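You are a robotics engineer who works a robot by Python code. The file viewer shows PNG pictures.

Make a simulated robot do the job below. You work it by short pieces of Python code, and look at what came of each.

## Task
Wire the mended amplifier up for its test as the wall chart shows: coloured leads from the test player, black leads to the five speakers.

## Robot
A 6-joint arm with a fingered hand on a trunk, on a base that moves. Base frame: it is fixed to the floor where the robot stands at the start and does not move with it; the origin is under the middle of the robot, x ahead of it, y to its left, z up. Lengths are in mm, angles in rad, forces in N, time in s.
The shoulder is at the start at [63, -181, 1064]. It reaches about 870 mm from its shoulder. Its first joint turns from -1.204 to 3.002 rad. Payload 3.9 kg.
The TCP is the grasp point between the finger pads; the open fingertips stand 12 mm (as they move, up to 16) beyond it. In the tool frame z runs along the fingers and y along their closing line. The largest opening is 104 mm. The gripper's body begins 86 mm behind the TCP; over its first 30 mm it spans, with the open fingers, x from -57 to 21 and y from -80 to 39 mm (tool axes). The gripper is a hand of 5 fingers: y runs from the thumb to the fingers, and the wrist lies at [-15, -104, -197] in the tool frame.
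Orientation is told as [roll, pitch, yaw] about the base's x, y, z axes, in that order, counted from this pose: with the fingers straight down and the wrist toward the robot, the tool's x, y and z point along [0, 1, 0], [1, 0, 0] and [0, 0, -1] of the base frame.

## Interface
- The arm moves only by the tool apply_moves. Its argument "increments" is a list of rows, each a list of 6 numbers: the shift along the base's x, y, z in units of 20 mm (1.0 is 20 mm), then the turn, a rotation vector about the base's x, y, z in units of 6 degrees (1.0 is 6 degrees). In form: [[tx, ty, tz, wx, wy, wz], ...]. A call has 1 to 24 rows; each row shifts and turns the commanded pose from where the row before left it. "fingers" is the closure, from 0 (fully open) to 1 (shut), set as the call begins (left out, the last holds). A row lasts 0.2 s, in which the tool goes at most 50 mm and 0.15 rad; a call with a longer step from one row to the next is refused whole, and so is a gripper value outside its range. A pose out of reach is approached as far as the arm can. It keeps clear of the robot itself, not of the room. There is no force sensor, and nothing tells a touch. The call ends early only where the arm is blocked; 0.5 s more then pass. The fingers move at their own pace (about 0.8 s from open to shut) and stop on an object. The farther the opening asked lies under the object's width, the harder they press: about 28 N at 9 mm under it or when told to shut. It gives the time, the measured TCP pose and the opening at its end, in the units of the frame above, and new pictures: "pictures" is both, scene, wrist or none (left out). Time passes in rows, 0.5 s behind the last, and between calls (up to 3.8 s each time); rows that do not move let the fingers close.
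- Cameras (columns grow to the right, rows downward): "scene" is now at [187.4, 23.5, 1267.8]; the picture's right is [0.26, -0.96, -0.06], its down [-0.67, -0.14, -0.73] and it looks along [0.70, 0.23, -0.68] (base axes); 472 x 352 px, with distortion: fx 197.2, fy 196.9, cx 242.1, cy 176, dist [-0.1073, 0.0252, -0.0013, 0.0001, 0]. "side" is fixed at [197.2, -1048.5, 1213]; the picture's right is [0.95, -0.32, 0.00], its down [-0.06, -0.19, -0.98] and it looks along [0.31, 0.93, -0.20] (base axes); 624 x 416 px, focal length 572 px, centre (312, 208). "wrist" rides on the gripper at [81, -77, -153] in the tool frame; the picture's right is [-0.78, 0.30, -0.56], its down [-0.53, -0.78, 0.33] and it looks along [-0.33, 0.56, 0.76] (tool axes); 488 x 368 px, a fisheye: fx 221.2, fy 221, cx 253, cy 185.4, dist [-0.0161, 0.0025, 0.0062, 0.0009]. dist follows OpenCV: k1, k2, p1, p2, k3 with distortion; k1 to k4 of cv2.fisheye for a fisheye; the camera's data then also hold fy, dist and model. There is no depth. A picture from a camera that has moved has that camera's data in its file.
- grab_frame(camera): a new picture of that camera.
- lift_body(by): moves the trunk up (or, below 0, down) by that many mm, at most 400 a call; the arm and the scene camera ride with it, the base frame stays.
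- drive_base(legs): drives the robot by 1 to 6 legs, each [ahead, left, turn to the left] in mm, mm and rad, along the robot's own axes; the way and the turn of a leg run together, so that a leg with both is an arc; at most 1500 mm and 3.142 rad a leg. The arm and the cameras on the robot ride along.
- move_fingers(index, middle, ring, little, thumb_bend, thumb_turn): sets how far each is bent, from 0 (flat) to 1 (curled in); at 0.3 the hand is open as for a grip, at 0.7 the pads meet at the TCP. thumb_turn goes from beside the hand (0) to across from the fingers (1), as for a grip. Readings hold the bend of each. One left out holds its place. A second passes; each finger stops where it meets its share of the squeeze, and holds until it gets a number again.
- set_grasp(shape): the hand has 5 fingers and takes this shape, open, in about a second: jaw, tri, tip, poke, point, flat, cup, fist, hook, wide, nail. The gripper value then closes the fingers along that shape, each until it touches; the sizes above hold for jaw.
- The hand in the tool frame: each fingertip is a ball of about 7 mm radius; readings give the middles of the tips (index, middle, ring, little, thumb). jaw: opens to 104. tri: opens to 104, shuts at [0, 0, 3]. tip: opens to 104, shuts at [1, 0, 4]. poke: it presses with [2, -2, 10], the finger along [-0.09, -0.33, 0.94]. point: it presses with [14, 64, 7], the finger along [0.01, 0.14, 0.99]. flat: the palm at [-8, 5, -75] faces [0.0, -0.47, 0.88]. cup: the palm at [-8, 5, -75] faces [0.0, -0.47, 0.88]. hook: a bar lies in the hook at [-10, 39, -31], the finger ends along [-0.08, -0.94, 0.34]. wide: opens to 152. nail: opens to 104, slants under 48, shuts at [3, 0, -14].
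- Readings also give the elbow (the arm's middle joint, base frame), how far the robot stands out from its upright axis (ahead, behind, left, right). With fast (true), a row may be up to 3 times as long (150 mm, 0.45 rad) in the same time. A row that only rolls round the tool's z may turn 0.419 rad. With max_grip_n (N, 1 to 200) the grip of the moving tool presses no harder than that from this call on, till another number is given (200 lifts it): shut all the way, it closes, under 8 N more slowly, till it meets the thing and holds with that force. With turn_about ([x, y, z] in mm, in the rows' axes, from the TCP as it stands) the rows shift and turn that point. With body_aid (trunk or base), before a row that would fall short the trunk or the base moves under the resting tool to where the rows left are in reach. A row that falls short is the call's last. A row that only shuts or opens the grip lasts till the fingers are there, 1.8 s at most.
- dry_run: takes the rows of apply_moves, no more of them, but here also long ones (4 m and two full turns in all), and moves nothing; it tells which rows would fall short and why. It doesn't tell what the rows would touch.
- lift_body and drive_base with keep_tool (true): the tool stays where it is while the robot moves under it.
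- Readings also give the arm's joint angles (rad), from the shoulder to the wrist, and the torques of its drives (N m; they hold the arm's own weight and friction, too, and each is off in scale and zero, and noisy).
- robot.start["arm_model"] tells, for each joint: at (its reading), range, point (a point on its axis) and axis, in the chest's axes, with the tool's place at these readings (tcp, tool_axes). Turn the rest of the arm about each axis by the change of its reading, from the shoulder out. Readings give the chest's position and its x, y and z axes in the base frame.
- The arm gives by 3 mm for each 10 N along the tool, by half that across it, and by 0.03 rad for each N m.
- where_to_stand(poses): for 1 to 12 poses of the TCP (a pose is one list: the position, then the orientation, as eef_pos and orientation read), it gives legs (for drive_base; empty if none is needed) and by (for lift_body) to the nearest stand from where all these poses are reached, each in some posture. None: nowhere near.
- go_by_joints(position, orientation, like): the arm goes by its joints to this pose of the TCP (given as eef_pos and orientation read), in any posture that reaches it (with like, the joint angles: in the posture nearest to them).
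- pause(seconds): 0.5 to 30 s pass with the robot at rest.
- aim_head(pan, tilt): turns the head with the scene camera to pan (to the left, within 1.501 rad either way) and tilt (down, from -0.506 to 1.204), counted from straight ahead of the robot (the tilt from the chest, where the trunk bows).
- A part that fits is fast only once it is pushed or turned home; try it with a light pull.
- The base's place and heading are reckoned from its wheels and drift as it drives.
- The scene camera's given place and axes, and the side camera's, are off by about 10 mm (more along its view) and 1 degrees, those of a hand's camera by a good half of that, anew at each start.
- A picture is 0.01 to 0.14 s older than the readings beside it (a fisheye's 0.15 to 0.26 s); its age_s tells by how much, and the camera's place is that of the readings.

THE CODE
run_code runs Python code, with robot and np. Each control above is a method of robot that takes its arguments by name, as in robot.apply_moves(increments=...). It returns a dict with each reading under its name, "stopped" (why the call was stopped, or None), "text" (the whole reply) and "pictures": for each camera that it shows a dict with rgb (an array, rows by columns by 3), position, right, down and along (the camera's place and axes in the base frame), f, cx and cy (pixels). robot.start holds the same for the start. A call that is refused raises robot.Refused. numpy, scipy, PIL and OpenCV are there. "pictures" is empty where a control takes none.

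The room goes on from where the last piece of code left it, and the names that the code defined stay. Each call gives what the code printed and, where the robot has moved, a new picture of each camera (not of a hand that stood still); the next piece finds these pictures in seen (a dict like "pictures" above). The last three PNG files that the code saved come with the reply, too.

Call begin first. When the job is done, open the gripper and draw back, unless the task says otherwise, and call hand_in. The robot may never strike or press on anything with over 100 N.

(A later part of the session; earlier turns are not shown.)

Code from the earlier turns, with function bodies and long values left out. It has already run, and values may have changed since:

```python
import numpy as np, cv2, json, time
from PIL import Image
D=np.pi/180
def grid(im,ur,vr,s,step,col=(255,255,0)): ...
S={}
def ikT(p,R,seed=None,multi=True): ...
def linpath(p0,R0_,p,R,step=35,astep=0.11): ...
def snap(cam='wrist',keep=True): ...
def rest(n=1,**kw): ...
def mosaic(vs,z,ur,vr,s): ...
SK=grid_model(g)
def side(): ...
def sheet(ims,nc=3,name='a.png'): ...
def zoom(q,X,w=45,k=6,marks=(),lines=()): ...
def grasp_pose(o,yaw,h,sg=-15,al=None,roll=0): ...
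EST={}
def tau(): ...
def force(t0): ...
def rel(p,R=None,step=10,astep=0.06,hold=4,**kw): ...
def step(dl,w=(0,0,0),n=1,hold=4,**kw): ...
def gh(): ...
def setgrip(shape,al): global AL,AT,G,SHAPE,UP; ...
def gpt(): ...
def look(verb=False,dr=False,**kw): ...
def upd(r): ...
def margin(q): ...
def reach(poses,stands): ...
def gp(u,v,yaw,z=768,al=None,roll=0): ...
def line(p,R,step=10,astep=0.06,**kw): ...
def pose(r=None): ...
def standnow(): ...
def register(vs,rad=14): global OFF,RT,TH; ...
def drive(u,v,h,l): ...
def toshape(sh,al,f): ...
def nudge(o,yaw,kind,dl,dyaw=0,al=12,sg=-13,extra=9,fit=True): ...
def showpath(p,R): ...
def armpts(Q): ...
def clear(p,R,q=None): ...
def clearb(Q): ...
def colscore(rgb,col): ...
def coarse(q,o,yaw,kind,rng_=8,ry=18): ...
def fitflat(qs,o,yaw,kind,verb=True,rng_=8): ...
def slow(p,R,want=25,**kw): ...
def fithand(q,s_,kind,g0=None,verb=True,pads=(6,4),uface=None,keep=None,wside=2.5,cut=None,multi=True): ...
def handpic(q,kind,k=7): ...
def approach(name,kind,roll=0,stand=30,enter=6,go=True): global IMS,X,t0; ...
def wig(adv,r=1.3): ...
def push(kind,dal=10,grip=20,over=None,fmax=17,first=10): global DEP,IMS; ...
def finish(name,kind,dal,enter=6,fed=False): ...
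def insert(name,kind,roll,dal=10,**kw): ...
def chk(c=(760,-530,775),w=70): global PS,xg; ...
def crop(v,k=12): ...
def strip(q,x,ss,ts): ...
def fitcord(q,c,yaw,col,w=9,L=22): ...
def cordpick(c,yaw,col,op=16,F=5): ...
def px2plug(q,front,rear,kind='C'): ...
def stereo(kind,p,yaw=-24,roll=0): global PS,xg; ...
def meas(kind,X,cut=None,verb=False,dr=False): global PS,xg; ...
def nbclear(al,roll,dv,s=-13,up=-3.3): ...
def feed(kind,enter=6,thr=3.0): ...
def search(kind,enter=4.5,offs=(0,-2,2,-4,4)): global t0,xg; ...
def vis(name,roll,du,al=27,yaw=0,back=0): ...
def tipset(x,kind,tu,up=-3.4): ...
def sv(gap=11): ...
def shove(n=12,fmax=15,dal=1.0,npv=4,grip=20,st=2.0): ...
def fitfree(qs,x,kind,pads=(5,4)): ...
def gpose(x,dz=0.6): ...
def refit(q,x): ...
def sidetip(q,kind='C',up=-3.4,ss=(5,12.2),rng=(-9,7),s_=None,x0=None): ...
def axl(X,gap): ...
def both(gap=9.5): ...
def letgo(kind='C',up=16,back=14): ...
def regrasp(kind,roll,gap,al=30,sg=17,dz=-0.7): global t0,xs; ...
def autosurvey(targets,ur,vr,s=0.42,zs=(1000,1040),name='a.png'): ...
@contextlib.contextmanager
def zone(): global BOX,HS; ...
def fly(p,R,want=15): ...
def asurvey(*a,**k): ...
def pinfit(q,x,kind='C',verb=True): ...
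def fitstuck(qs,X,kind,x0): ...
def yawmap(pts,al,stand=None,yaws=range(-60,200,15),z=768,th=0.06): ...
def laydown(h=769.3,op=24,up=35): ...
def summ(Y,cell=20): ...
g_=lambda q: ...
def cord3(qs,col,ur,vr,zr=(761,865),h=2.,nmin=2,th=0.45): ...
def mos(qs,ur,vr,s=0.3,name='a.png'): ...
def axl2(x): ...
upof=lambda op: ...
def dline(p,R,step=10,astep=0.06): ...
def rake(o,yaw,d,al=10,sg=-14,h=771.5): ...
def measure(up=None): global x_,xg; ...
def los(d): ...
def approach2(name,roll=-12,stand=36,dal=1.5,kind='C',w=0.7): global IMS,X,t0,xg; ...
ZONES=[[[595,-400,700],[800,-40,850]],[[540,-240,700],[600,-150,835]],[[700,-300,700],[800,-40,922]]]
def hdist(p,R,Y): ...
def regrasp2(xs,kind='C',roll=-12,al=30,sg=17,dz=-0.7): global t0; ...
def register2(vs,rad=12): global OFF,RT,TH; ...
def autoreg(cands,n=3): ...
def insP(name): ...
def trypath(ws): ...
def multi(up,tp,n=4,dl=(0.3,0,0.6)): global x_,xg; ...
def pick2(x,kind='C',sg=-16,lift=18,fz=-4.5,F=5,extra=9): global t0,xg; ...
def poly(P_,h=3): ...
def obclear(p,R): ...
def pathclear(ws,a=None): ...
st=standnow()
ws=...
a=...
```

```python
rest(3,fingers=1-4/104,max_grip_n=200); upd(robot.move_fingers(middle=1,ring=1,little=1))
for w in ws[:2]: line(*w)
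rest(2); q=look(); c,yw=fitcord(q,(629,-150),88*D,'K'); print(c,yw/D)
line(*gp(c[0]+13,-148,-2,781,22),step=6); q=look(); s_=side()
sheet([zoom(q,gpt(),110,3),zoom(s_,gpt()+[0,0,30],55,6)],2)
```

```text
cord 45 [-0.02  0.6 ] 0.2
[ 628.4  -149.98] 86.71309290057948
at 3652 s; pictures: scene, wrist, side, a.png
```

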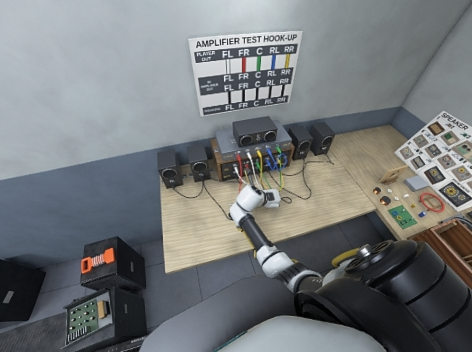

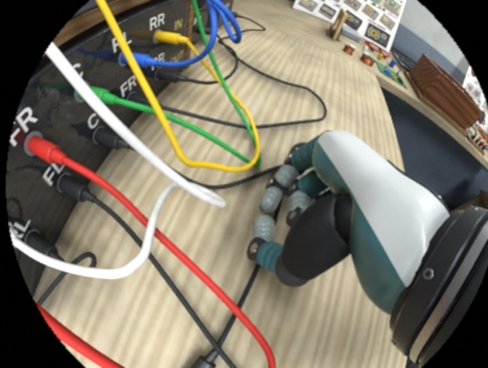

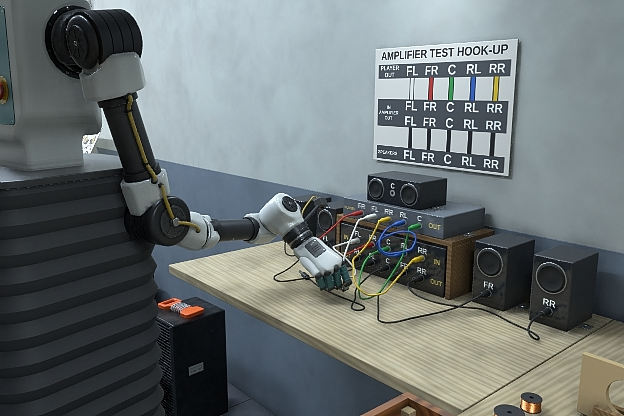

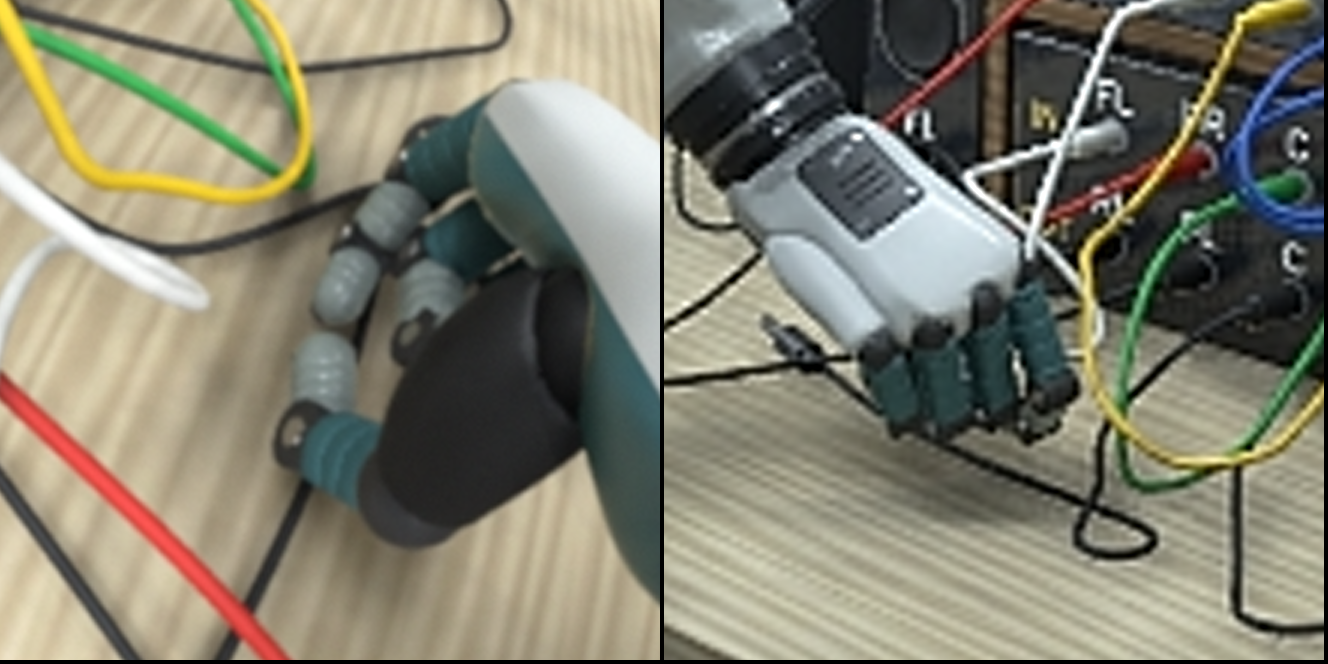

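```python
step([0,0,771-gh()],n=2); t0=tau(); log=[]
for k in range(7):
    step([0,0,-1.0],hold=3); F=force(t0); log.append('%.1f:%.1f'%(gh(),F[2]))
    if F[2]<-1.8: break
print(log); z_=gh(); ims=[zoom(look(),gpt(),150,2)]
for (u,yw) in ((618,3),(595,8),(572,13)):
    rel(*gp(u,-149,yw,z_+0.3,22),step=5); q=look(); print(gh(),force(t0).round(1)); ims.append(zoom(q,gpt(),150,2))
step([4,0,0],hold=0); step([0,0,30],n=3); rest(2); q=look(); ims.append(zoom(q,gpt(),150,2)); ims.append(zoom(side(),np.array([620,-150,780]),75,4)); sheet(ims,3)
```

```text
['770.0:0.4', '769.0:-0.7', '768.0:-0.1', '767.0:-2.9']
767.7 [ 0.2 -1.2 -2.7]
768.3 [-1.  -1.9 -4.6]
767.0 [-3.  -0.9 -3.7]
at 3666 s; pictures: scene, wrist, side, a.png
```

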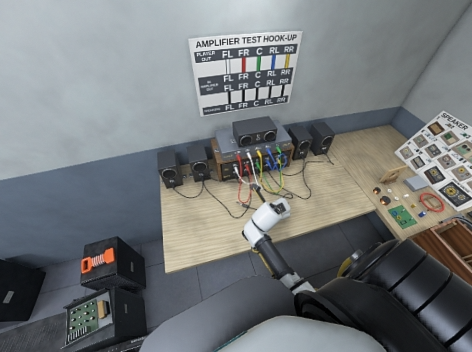

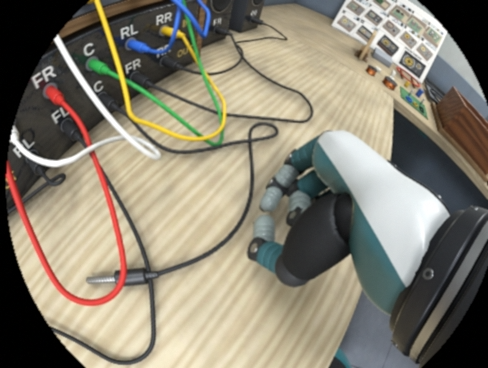

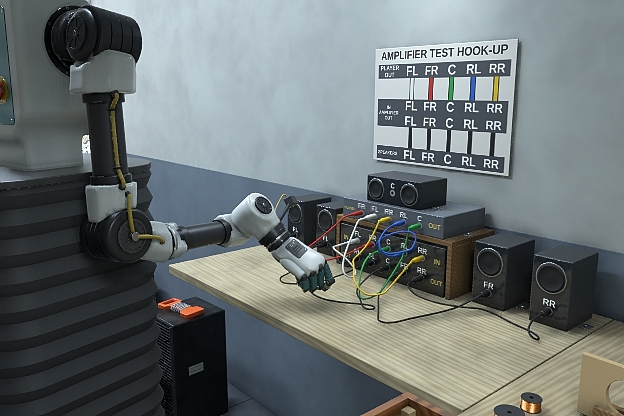

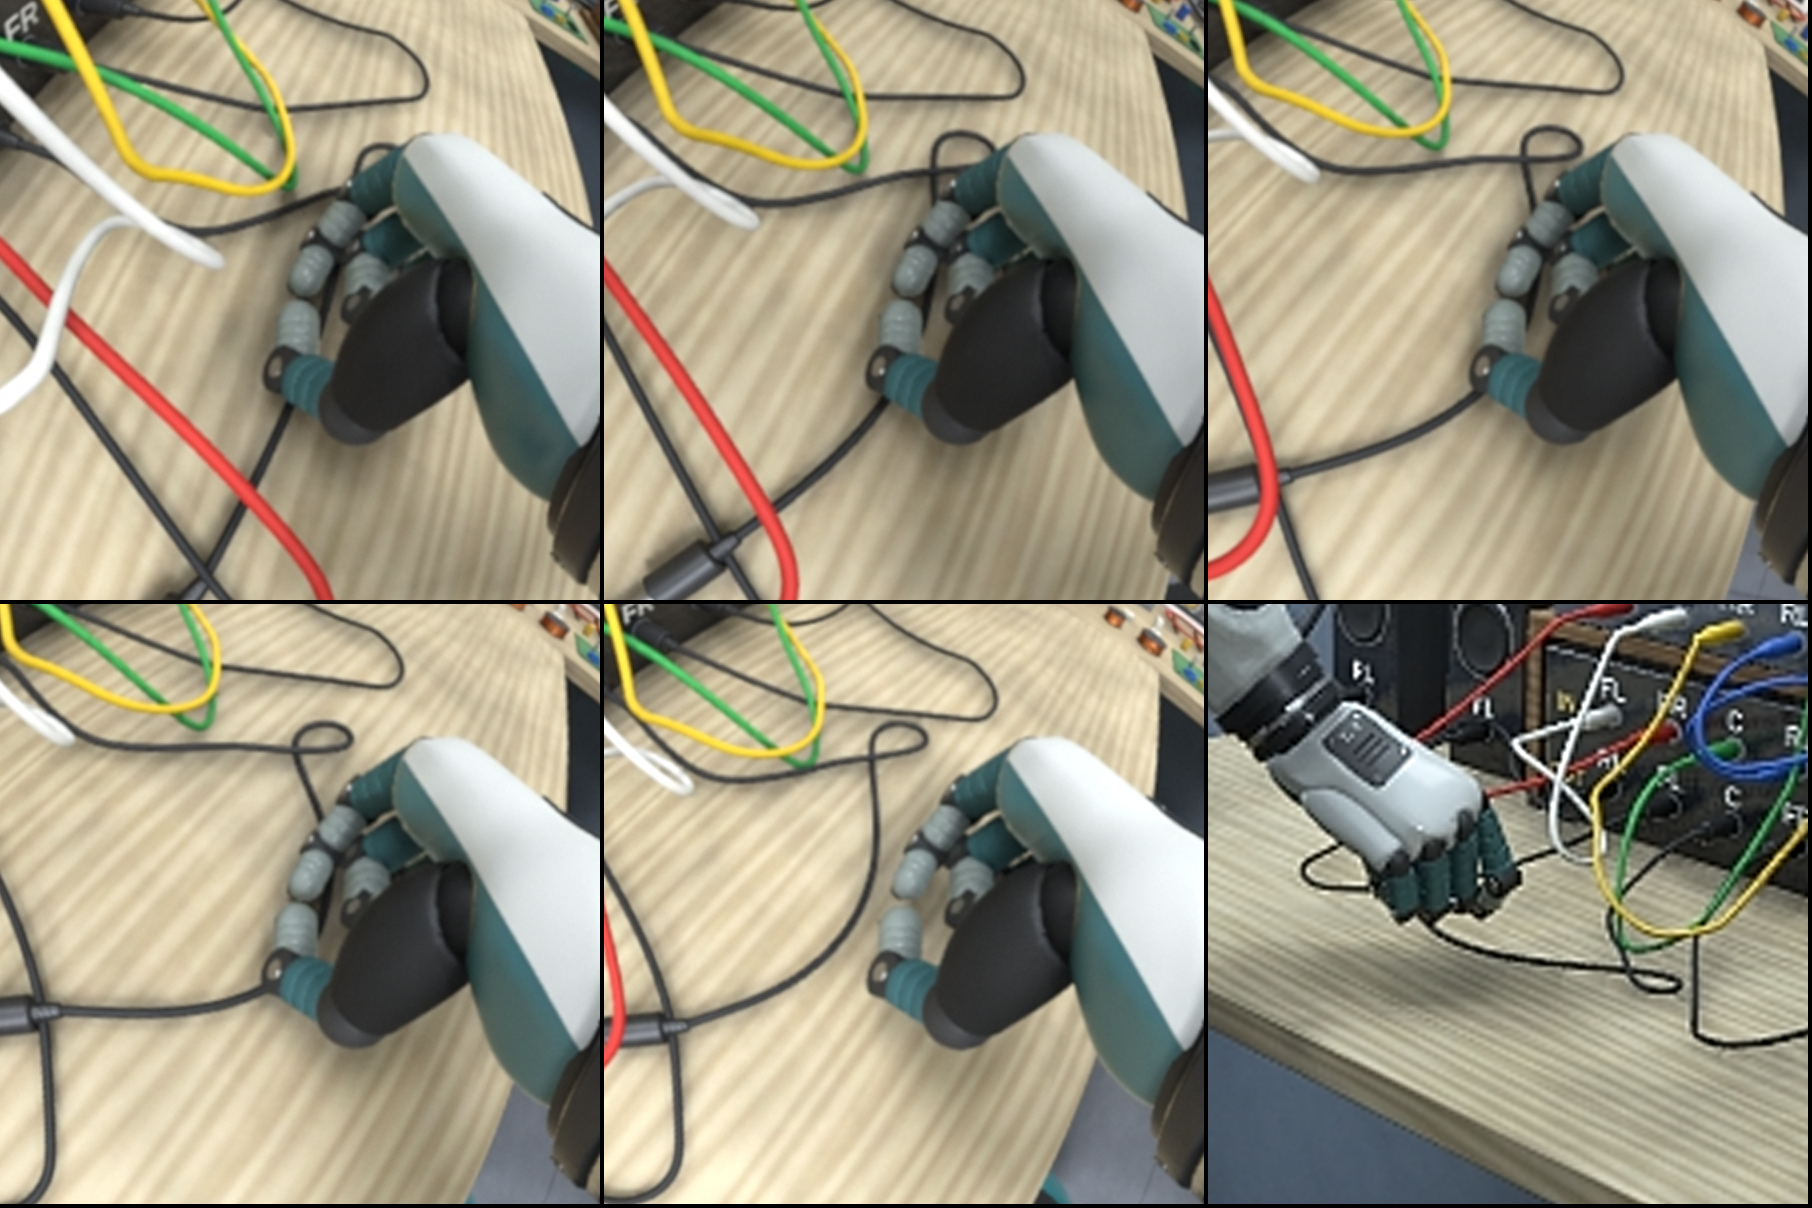

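```python
ur=(520,760);vr=(-300,60)
Image.fromarray(grid(mosaic([q],762,ur,vr,0.33),ur,vr,0.33,50,(255,0,255))).save('a.png')
```

```text
at 3666 s; pictures: a.png
```

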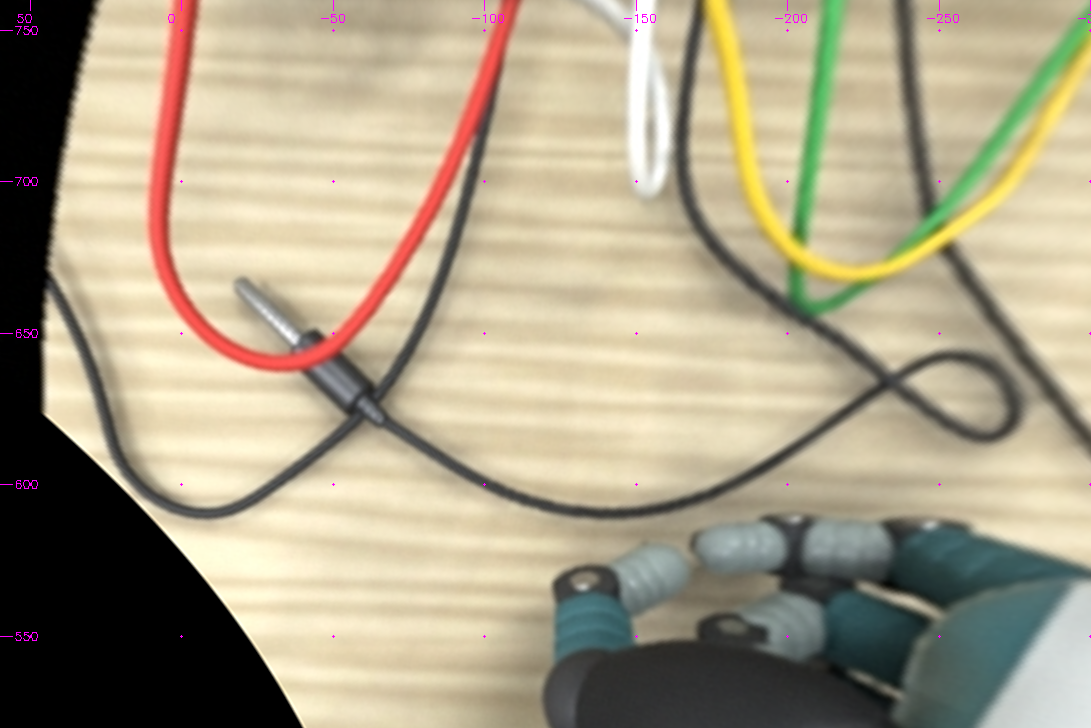

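```python
setgrip('nail',10)
for (u,v,y0) in ((599,-102,66),(594,-116,74)):
    for yw in (y0-15,y0):
        for al in (0,10,20):
            ps_=[gp(u,v,yw,z,al) for z in (767,782,800)]; qq=ikT(*ps_[0]); print((u,v),yw,al,min(obclear(*p_) for p_ in ps_),None if qq is None else round(margin(qq),2))
```

```text
(599, -102) 51 0 (27.8, 17) 0.07
(599, -102) 51 10 (32.5, 15) 0.09
(599, -102) 51 20 (35.2, 15) 0.12
(599, -102) 66 0 (24.4, 15) 0.11
(599, -102) 66 10 (25.2, 15) 0.16
(599, -102) 66 20 (26.4, 15) 0.21
(594, -116) 59 0 (29.9, 17) 0.11
(594, -116) 59 10 (34.9, 15) 0.16
(594, -116) 59 20 (37.1, 15) 0.2
(594, -116) 74 0 (26.1, 15) 0.17
(594, -116) 74 10 (27.2, 15) 0.24
(594, -116) 74 20 (28.6, 15) 0.3
at 3666 s; pictures: none, as the robot has not moved
```

```python
COL='K'; setgrip('nail',12)
ws=[gp(560,-135,45,800,15),gp(597,-107,66,790,12)]
print(pathclear(ws)); assert trypath(ws) and pathclear(ws)[0]>12
for w in ws: line(*w)
rest(3,fingers=1-16/104,max_grip_n=200); upd(robot.move_fingers(middle=1,ring=1,little=1))
q=look(); c,yw=fitcord(q,(597,-107),68*D,'K',L=16); print(c,yw/D)
rel(*gp(c[0],c[1],yw/D,777,12)); q=look(); c,yw2=fitcord(q,c,yw,'K',L=16); ims=[zoom(q,gpt(),50,4,[np.r_[c,761.7]])]
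rel(*gp(c[0],c[1],yw/D,770.5,12),step=5); look(); t0=tau(); log=[]
for k in range(7):
    step([0,0,-1.0],hold=3); F=force(t0); log.append('%.1f:%.1f'%(gh(),F[2]))
    if F[2]<-2.5: break
print(log); ims.append(zoom(look(),gpt(),50,4)); rest(7,fingers=1.0,max_grip_n=5); rest(2); print('shut',S['opening']); ims.append(zoom(look(),gpt(),50,4))
step([0,0,16],n=3); q=look(); print('lifted',S['opening']); ims.append(zoom(q,gpt(),50,4)); sheet(ims,4)
```

```text
(27.6, 15)
{'ok': True, 'clear': (31.7, 16), 'margin': 0.07, 'jump': 0.07} [-0.26  0.19  1.81 -0.32 -1.04  1.27]
{'ok': True, 'clear': (25.3, 16), 'margin': 0.15, 'jump': 0.08} [-0.15  0.21  1.73 -0.09 -0.95  0.83]
cord 11 [-0.14  1.25] 0.06
[ 595.84 -106.53] 59.880697833152226
cord 10 [-0.02 -0.85] 0.04
['768.9:-0.0', '767.9:-0.3', '766.9:-1.1', '765.9:-2.4', '764.9:-4.9']
shut 1.0
lifted 0.0
at 3684 s; pictures: scene, wrist, side, a.png
```

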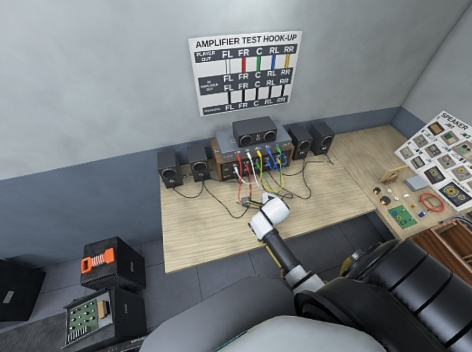

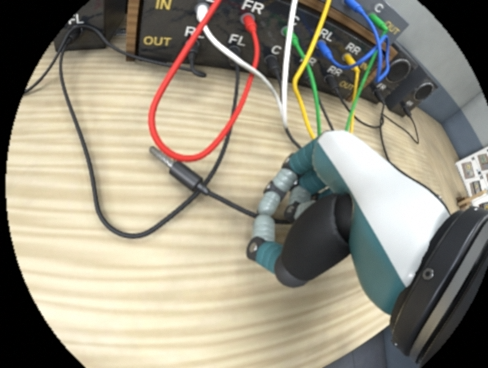

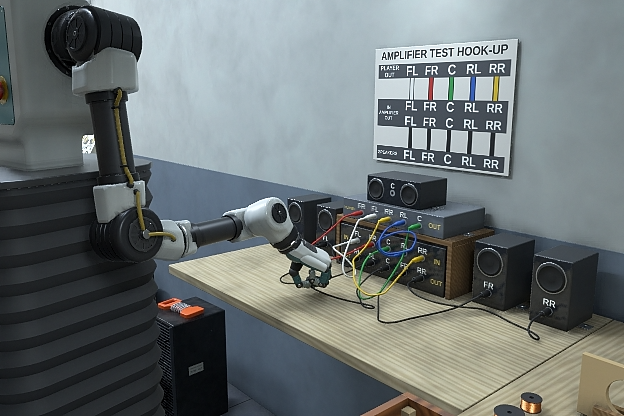

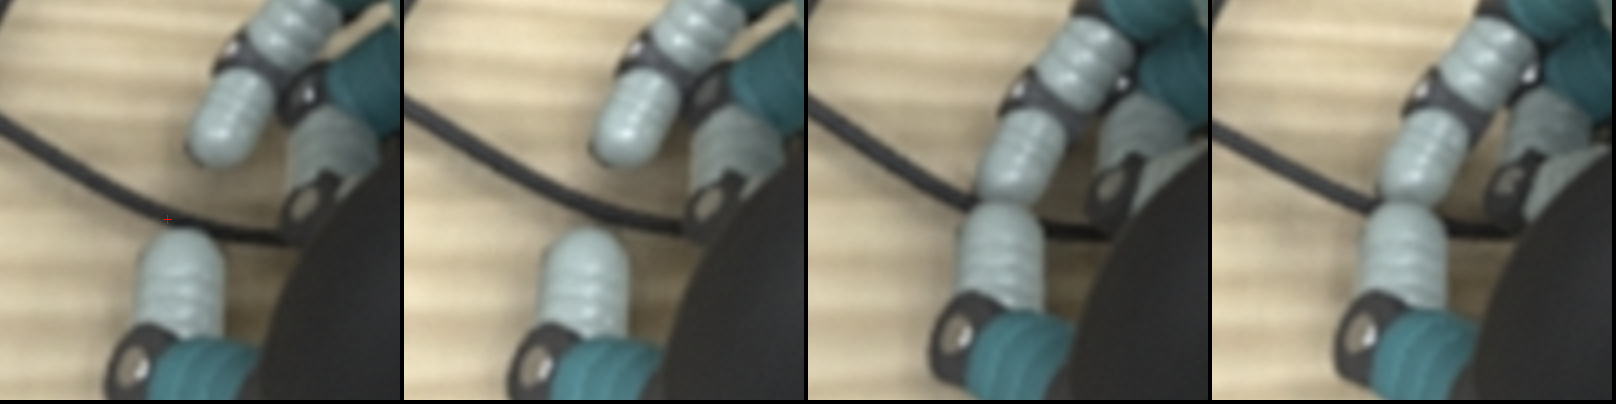

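```python
a_=side(); step([0,0,10],n=2); b_=side(); q=look(); c3=np.array([596,-107,770])
sheet([zoom(a_,c3,28,10),zoom(b_,c3,28,10),zoom(q,gpt(),70,4)],3); print(S['fingertips'][0],S['fingertips'][4])
```

```text
[4.1, 4.6, -13.9] [4.1, -9.7, -15.6]
at 3685 s; pictures: scene, wrist, side, a.png
```

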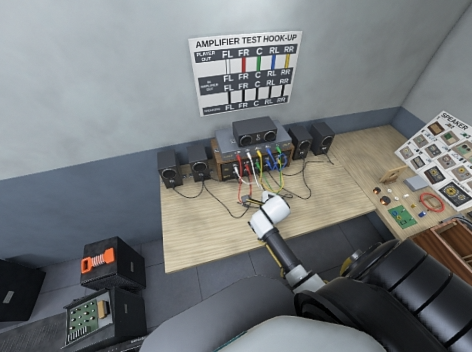

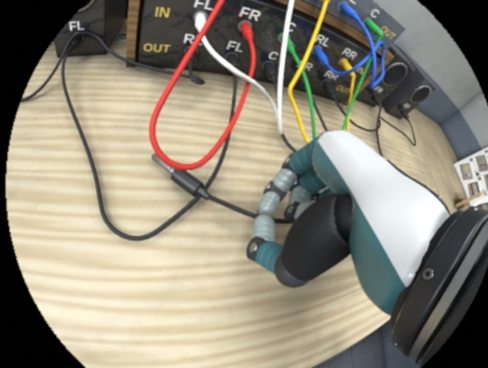

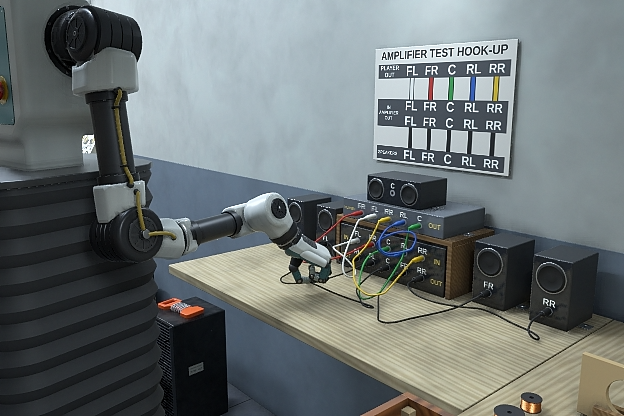

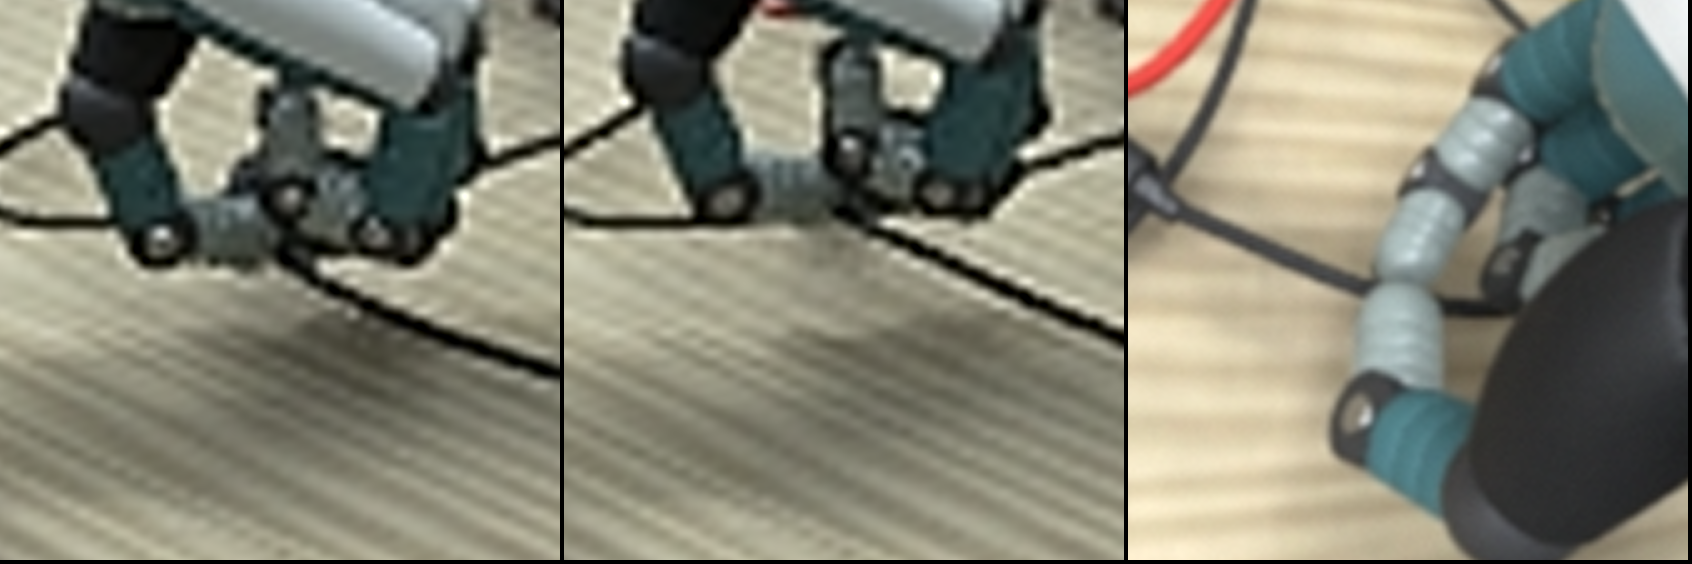

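```python
ws=[gp(570,-145,64,788,12),gp(545,-182,68,784,12),gp(520,-218,72,778,12)]
print(pathclear(ws)); assert trypath(ws); ims=[]
for w in ws:
    line(*w,step=6); q=look(); ims.append(cv2.resize(q['rgb'],None,fx=1.25,fy=1.25)); 
sheet(ims,3)
```

```text
(35.3, 15)
{'ok': True, 'clear': (23.3, 16), 'margin': 0.18, 'jump': 0.04} [-0.25  0.32  1.78 -0.05 -0.92  0.93]
{'ok': True, 'clear': (19.3, 16), 'margin': 0.31, 'jump': 0.04} [-0.38  0.47  1.8   0.07 -0.8   0.95]
{'ok': True, 'clear': (13.3, 16), 'margin': 0.44, 'jump': 0.04} [-0.51  0.63  1.79  0.16 -0.64  0.99]
at 3693 s; pictures: scene, wrist, side, a.png
```

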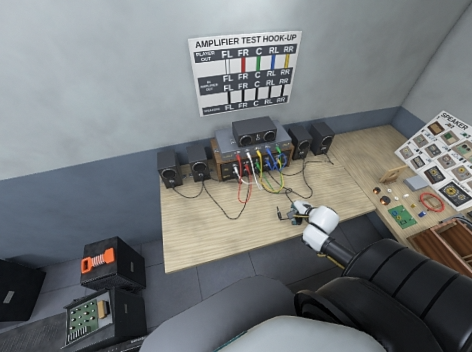

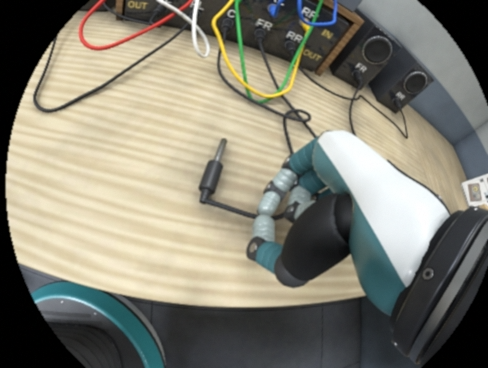

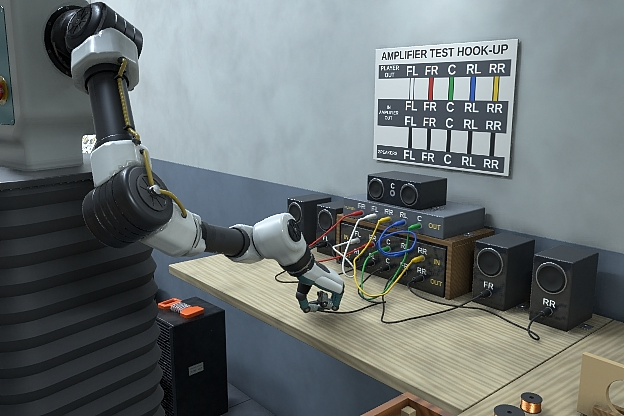

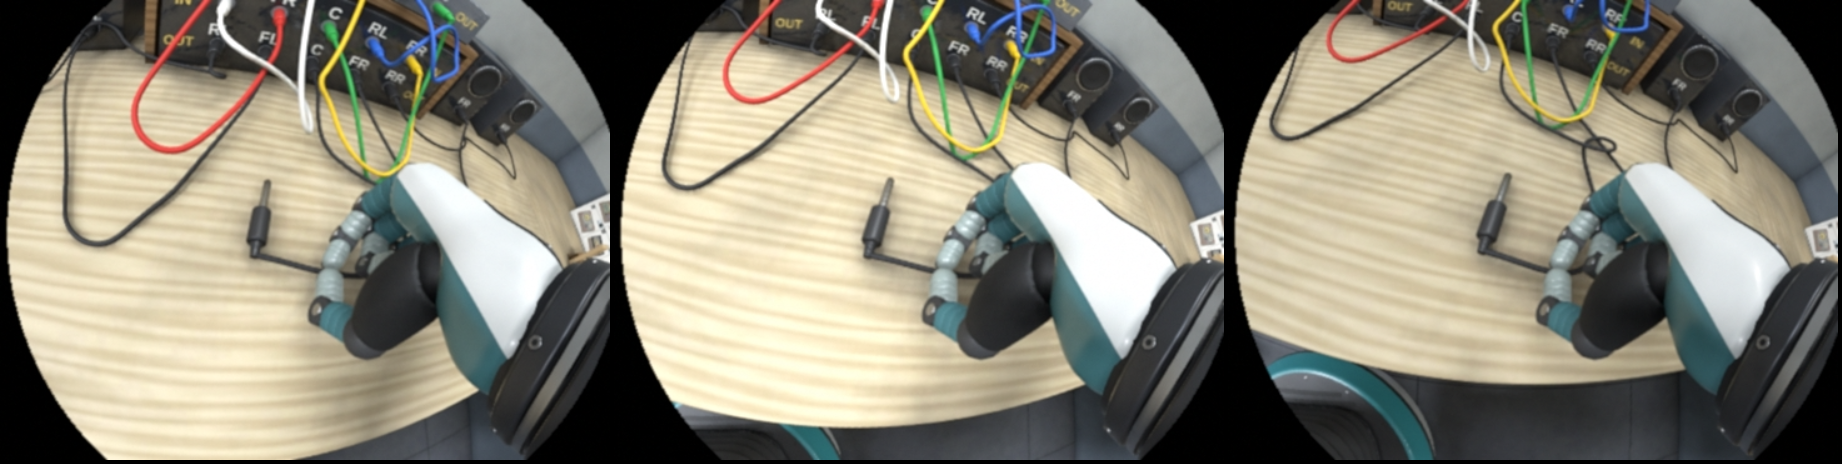

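```python
look(); step([0,0,769.5-gh()],n=2); rest(4,fingers=1-20/104,max_grip_n=200); upd(robot.move_fingers(middle=1,ring=1,little=1)); step([0,0,40],n=4)
ws=[gp(540,-290,45,850,12,-5)]; assert trypath(ws) and pathclear(ws)[0]>15; line(*ws[0]); rest(3); q=look()
ur=(470,760);vr=(-380,-80)
Image.fromarray(grid(mosaic([q],763,ur,vr,0.33),ur,vr,0.33,50,(255,0,255))).save('a.png'); sheet([zoom(side(),np.array([600,-220,775]),60,8)],1,'b.png')
```

```text
{'ok': True, 'clear': (48.9, 16), 'margin': 0.54, 'jump': 0.1} [-0.6   0.86  1.89 -0.09 -0.92  1.75]
at 3701 s; pictures: scene, wrist, side, a.png, b.png
```

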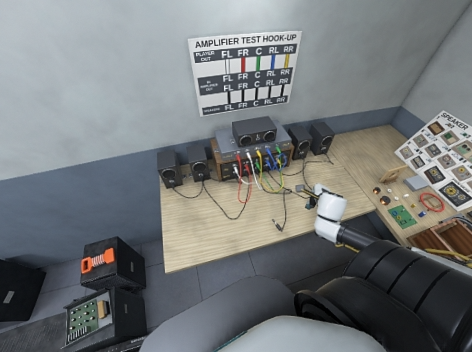

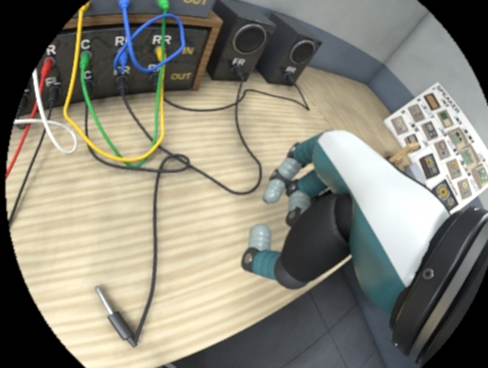

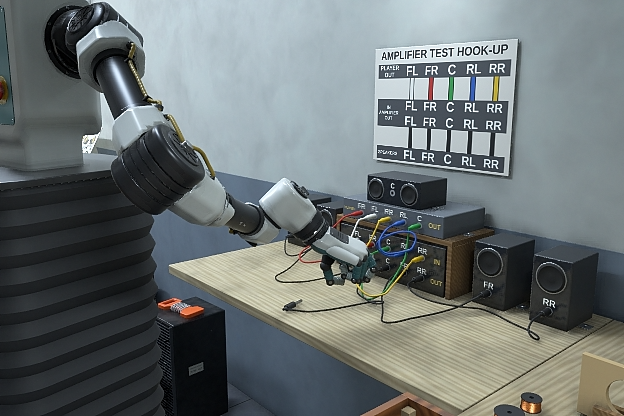

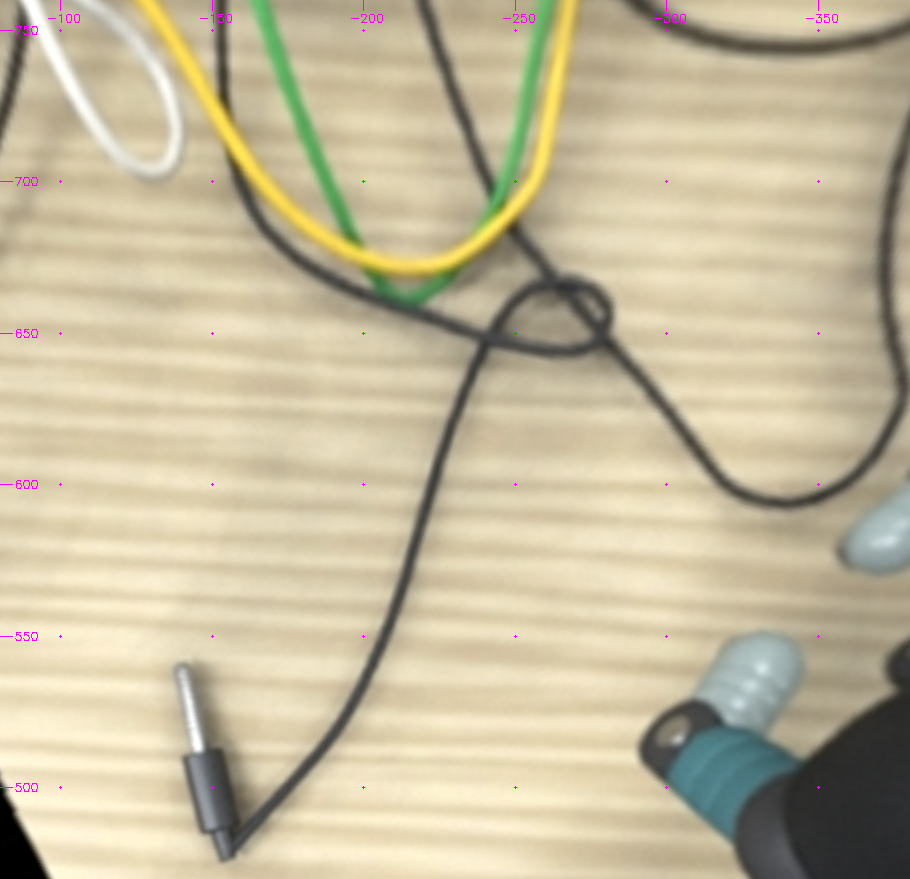

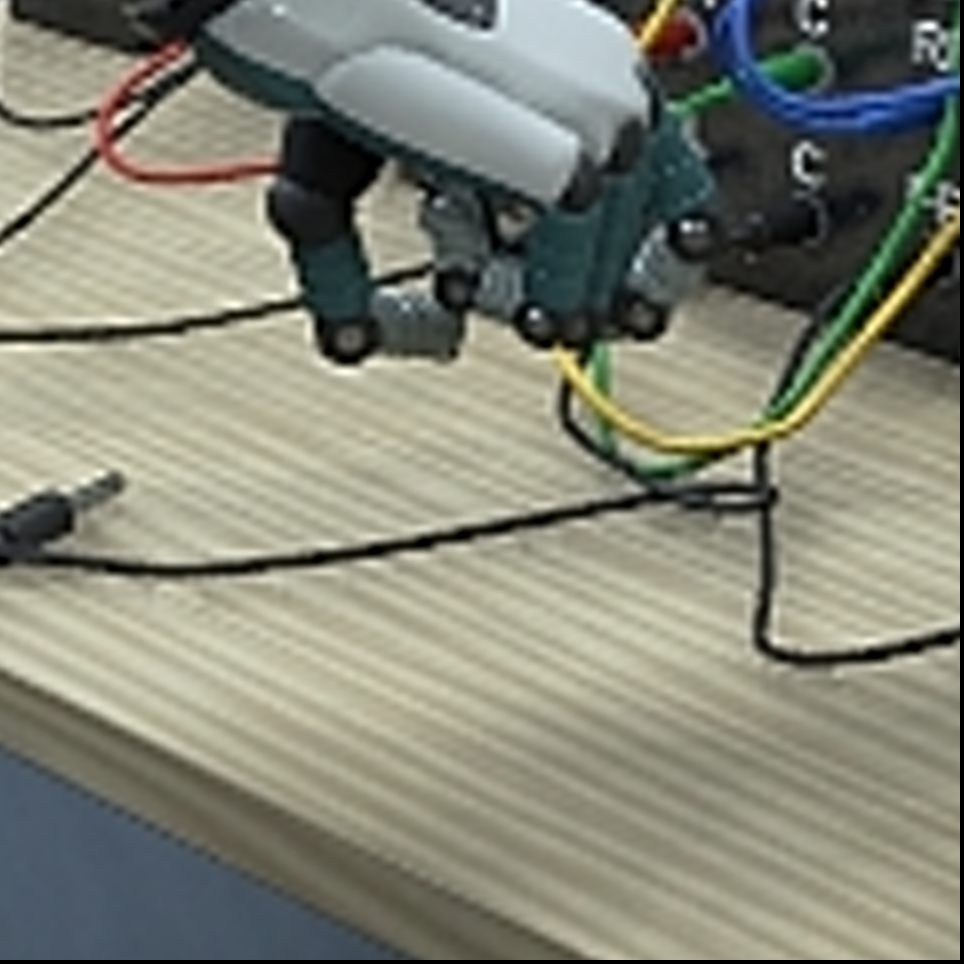

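```python
xk,ps=fitflat([q],(511,-147),14*D,'K',rng_=10); st=standnow(); setgrip('nail',26)
sts=[st,(st[0]-30,st[1],st[2],st[3]),(st[0],st[1]-30,st[2],st[3]),(st[0]-15,st[1]-25,st[2],st[3]),(st[0],st[1],5*D,st[3]),(st[0]-10,st[1]-10,6*D,st[3])]
print(reach([grasp_pose(xk,xk[3],h,-15,al=al*D) for al in (0,10,26) for h in (768,795)],sts)[0].round(2))
X_=SK['sC']
P_=[gp(560,-190,15,830,26,0),gp(600,-190,5,900,26,-5),gp(650,-170,-15,960,26,-10),gp(X_[0]-95,X_[1],0,980,26,-5),gp(X_[0]-45,X_[1],0,980,22,-5),gp(X_[0]-30,X_[1],0,980,30,-5),gp(X_[0]-8,X_[1],0,980,34,-5),gp(X_[0]-110,X_[1],0,1010,34,-5)]
print(reach(P_,sts)[0].round(2))
```

```text
flat [ 511.8 -147.2  765.9] [11. -0.] rms 1.53 coarse 0.44 [-1.2 -0.2]
[[ 0.01  0.01 -0.02 -0.02 -0.03 -0.04]
 [ 0.05  0.05  0.02  0.02 -0.   -0.  ]
 [-0.07 -0.08 -0.1  -0.11 -0.12 -0.14]
 [-0.03 -0.04 -0.07 -0.07 -0.09 -0.1 ]
 [-0.07 -0.08 -0.1  -0.11 -0.11 -0.12]
 [-0.07 -0.08 -0.1  -0.11 -0.12 -0.13]]
[[0.19 0.19 0.21 0.28 0.35 0.34 0.36 0.26]
 [0.22 0.23 0.24 0.32 0.38 0.37 0.39 0.29]
 [0.09 0.1  0.14 0.21 0.29 0.28 0.3  0.18]
 [0.12 0.13 0.17 0.24 0.32 0.31 0.33 0.21]
 [0.08 0.07 0.09 0.16 0.23 0.23 0.24 0.12]
 [0.08 0.07 0.09 0.16 0.24 0.24 0.25 0.12]]
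at 3701 s; pictures: none, as the robot has not moved
```

```python
sts=[(st[0],st[1],h*D,st[3]) for h in (16,18,20,23)]+[(st[0],st[1]+25,st[2],st[3]),(st[0],st[1]+25,16*D,st[3]),(st[0],st[1]+45,st[2],st[3])]
print(reach([grasp_pose(xk,xk[3],h,-15,al=26*D) for h in (768,795)]+P_,sts)[0].round(2))
```

```text
[[0.   0.01 0.26 0.26 0.2  0.35 0.39 0.41 0.42 0.34]
 [0.02 0.03 0.29 0.3  0.16 0.32 0.36 0.44 0.45 0.34]
 [0.04 0.05 0.32 0.34 0.13 0.29 0.33 0.46 0.49 0.31]
 [0.07 0.09 0.38 0.4  0.08 0.24 0.29 0.42 0.52 0.26]
 [0.04 0.05 0.28 0.28 0.26 0.35 0.4  0.39 0.41 0.33]
 [0.08 0.09 0.35 0.35 0.2  0.35 0.4  0.46 0.47 0.37]
 [0.1  0.11 0.35 0.34 0.26 0.4  0.44 0.44 0.45 0.39]]
at 3701 s; pictures: none, as the robot has not moved
```

```python
drive(st[0],st[1]+45,st[2]/D,st[3]); EST['p'],EST['R']=pose(); print(gpt())
ws=[gp(580,-240,25,930,27,-5),gp(640,-220,20,955,30,0)]
vs=[]
if trypath(ws) and pathclear(ws)[0]>20:
    for w in ws: line(*w); rest(3); vs.append(snap())
    register2(vs)
```

```text
(129.1, 167.3, 0.21829114757605156, 224.0) [ 541.09 -244.15  836.3 ]
[ 539.44 -243.36  850.91]
{'ok': True, 'clear': (92.4, 16), 'margin': 0.48, 'jump': 0.07} [-0.57  1.    2.03 -0.08 -1.14  2.23]
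{'ok': True, 'clear': (143.5, 15), 'margin': 0.49, 'jump': 0.07} [-0.18  0.75  1.94  0.01 -1.3   1.93]
dets [1, 1]
shift [ 1.59 -0.06  0.16] turn mrad -0.2 sd [ 2.2  2.3  0.9 11.7] rms 0.22 (130.8, 167.1, 0.21811044612487163, 224.0)
at 3710 s; pictures: scene, wrist, side
```

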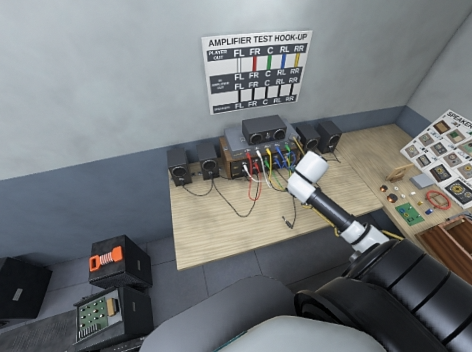

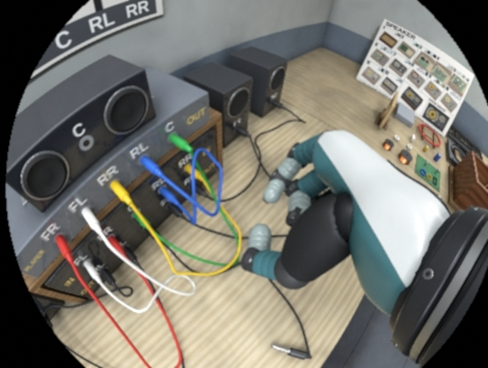

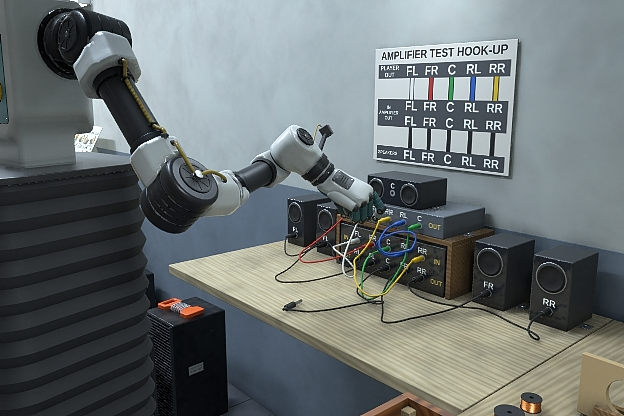

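```python
COL='K'; setgrip('nail',26)
ws=[gp(570,-220,20,900,27,-5),gp(510,-165,12,820,26),grasp_pose(xk,xk[3],800,-13)]
assert trypath(ws+[grasp_pose(xk,xk[3],768,-13)]) and pathclear(ws)[0]>20
for w in ws: line(*w)
rest(2); q=look(); xk,ps=fitflat([q],xk[:2],xk[3],'K',rng_=10)
xg=pick2(xk,'K',sg=-13,lift=16,extra=7.5,fz=-4)
```

```text
{'ok': True, 'clear': (131.2, 16), 'margin': 0.53, 'jump': 0.03} [-0.42  0.66  1.99 -0.25 -1.22  2.02]
{'ok': True, 'clear': (54.8, 16), 'margin': 0.2, 'jump': 0.05} [-0.43  0.27  1.89 -0.5  -1.18  2.01]
{'ok': True, 'clear': (34.8, 16), 'margin': 0.11, 'jump': 0.03} [-0.43  0.19  1.84 -0.59 -1.13  2.03]
{'ok': True, 'clear': (2.8, 16), 'margin': 0.1, 'jump': 0.04} [-0.41  0.17  1.72 -0.63 -1.04  2.09]
flat [ 512.  -149.7  766. ] [8.2 0. ] rms 1.88 coarse 0.44 [2.3 2.5]
flat [ 512.1 -151.8  766. ] [6.2 0. ] rms 2.42 coarse 0.46 [2.1 1.9]
flat [ 511.5 -149.4  766. ] [16.1  0. ] rms 1.85 coarse 0.54 [0.4 1.3]
['769.7:-0.0', '768.7:-0.2', '767.7:-0.8', '766.7:-1.9', '765.7:-4.8']
shut 12.2 [2.5, 13.0, -14.5] [2.9, -12.8, -16.3] [-0.1  3.5 -5.1]
lifted 10.6 [3.2, 11.6, -13.8] [2.9, -13.6, -16.6]
hand s=-12.7 y=0.4 up=-2.6 yaw=9.0 pitch=0.0 tip [41.7  6.9 -2.6] rms 1.33
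at 3732 s; pictures: scene, wrist, side, a.png
```

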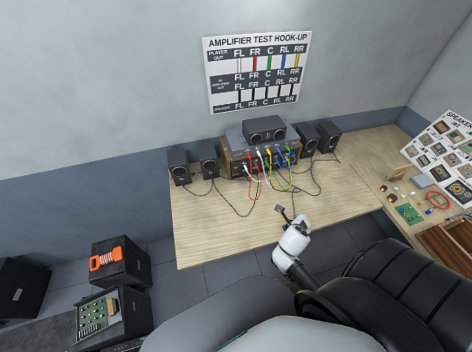

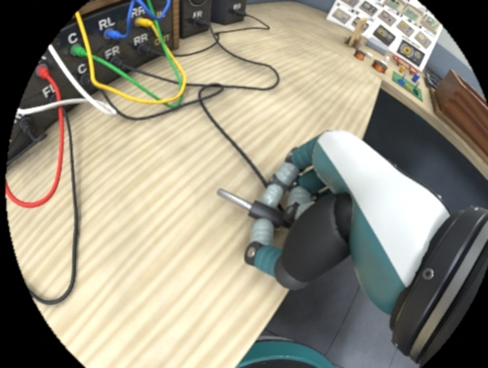

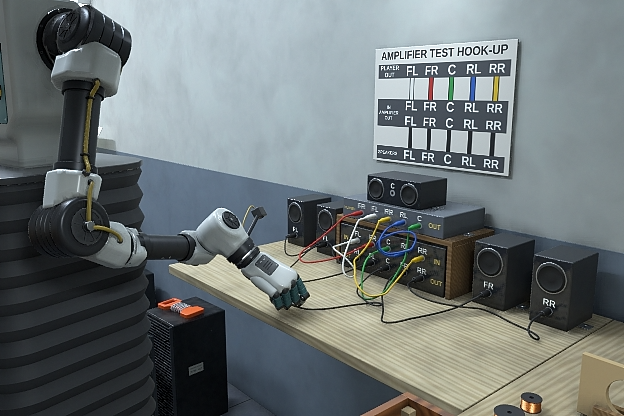

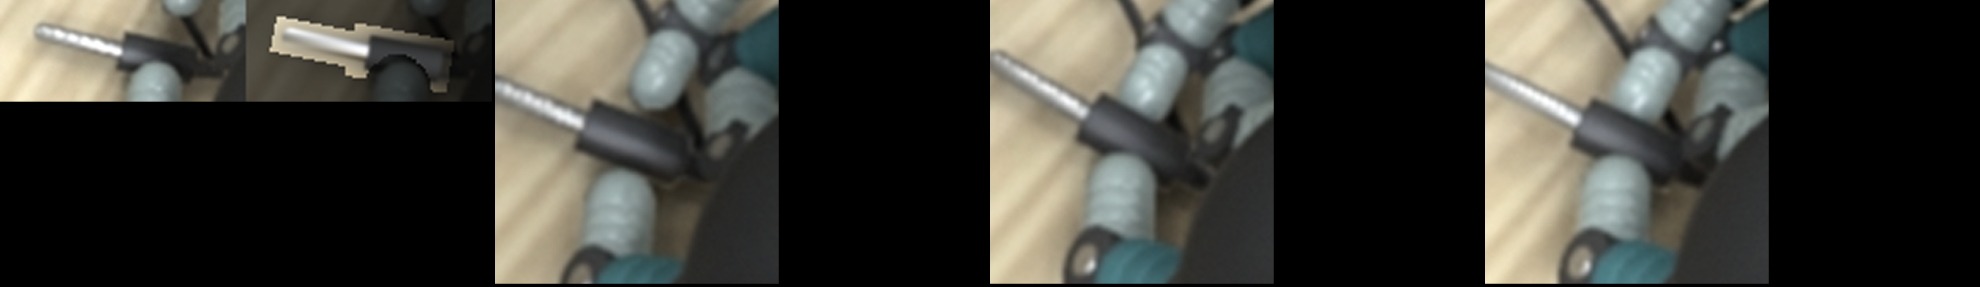

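```python
rest(4,fingers=1.0,max_grip_n=8); ims=[]
ws=[gp(535,-165,10,840,26,0),gp(570,-170,5,900,26,-5)]
assert trypath(ws) and pathclear(ws)[0]>20
for w in ws:
    line(*w,step=8); print(S['opening']); ims.append(zoom(side(),np.array([630,-190,840]),90,5))
q=look(); xg,PS=fithand(q,None,'K',xg,keep=xg); ims.append(handpic(q,'K',5)); sheet(ims,3)
```

```text
{'ok': True, 'clear': (26.8, 16), 'margin': 0.16, 'jump': 0.04} [-0.34  0.28  1.9  -0.47 -1.27  1.98]
{'ok': True, 'clear': (84.2, 16), 'margin': 0.23, 'jump': 0.04} [-0.17  0.27  1.93 -0.54 -1.48  1.89]
10.5
10.5
hand s=-12.3 y=1.2 up=-2.7 yaw=3.4 pitch=0.0 tip [41.7  3.7 -2.6] rms 1.57
at 3738 s; pictures: scene, wrist, side, a.png
```

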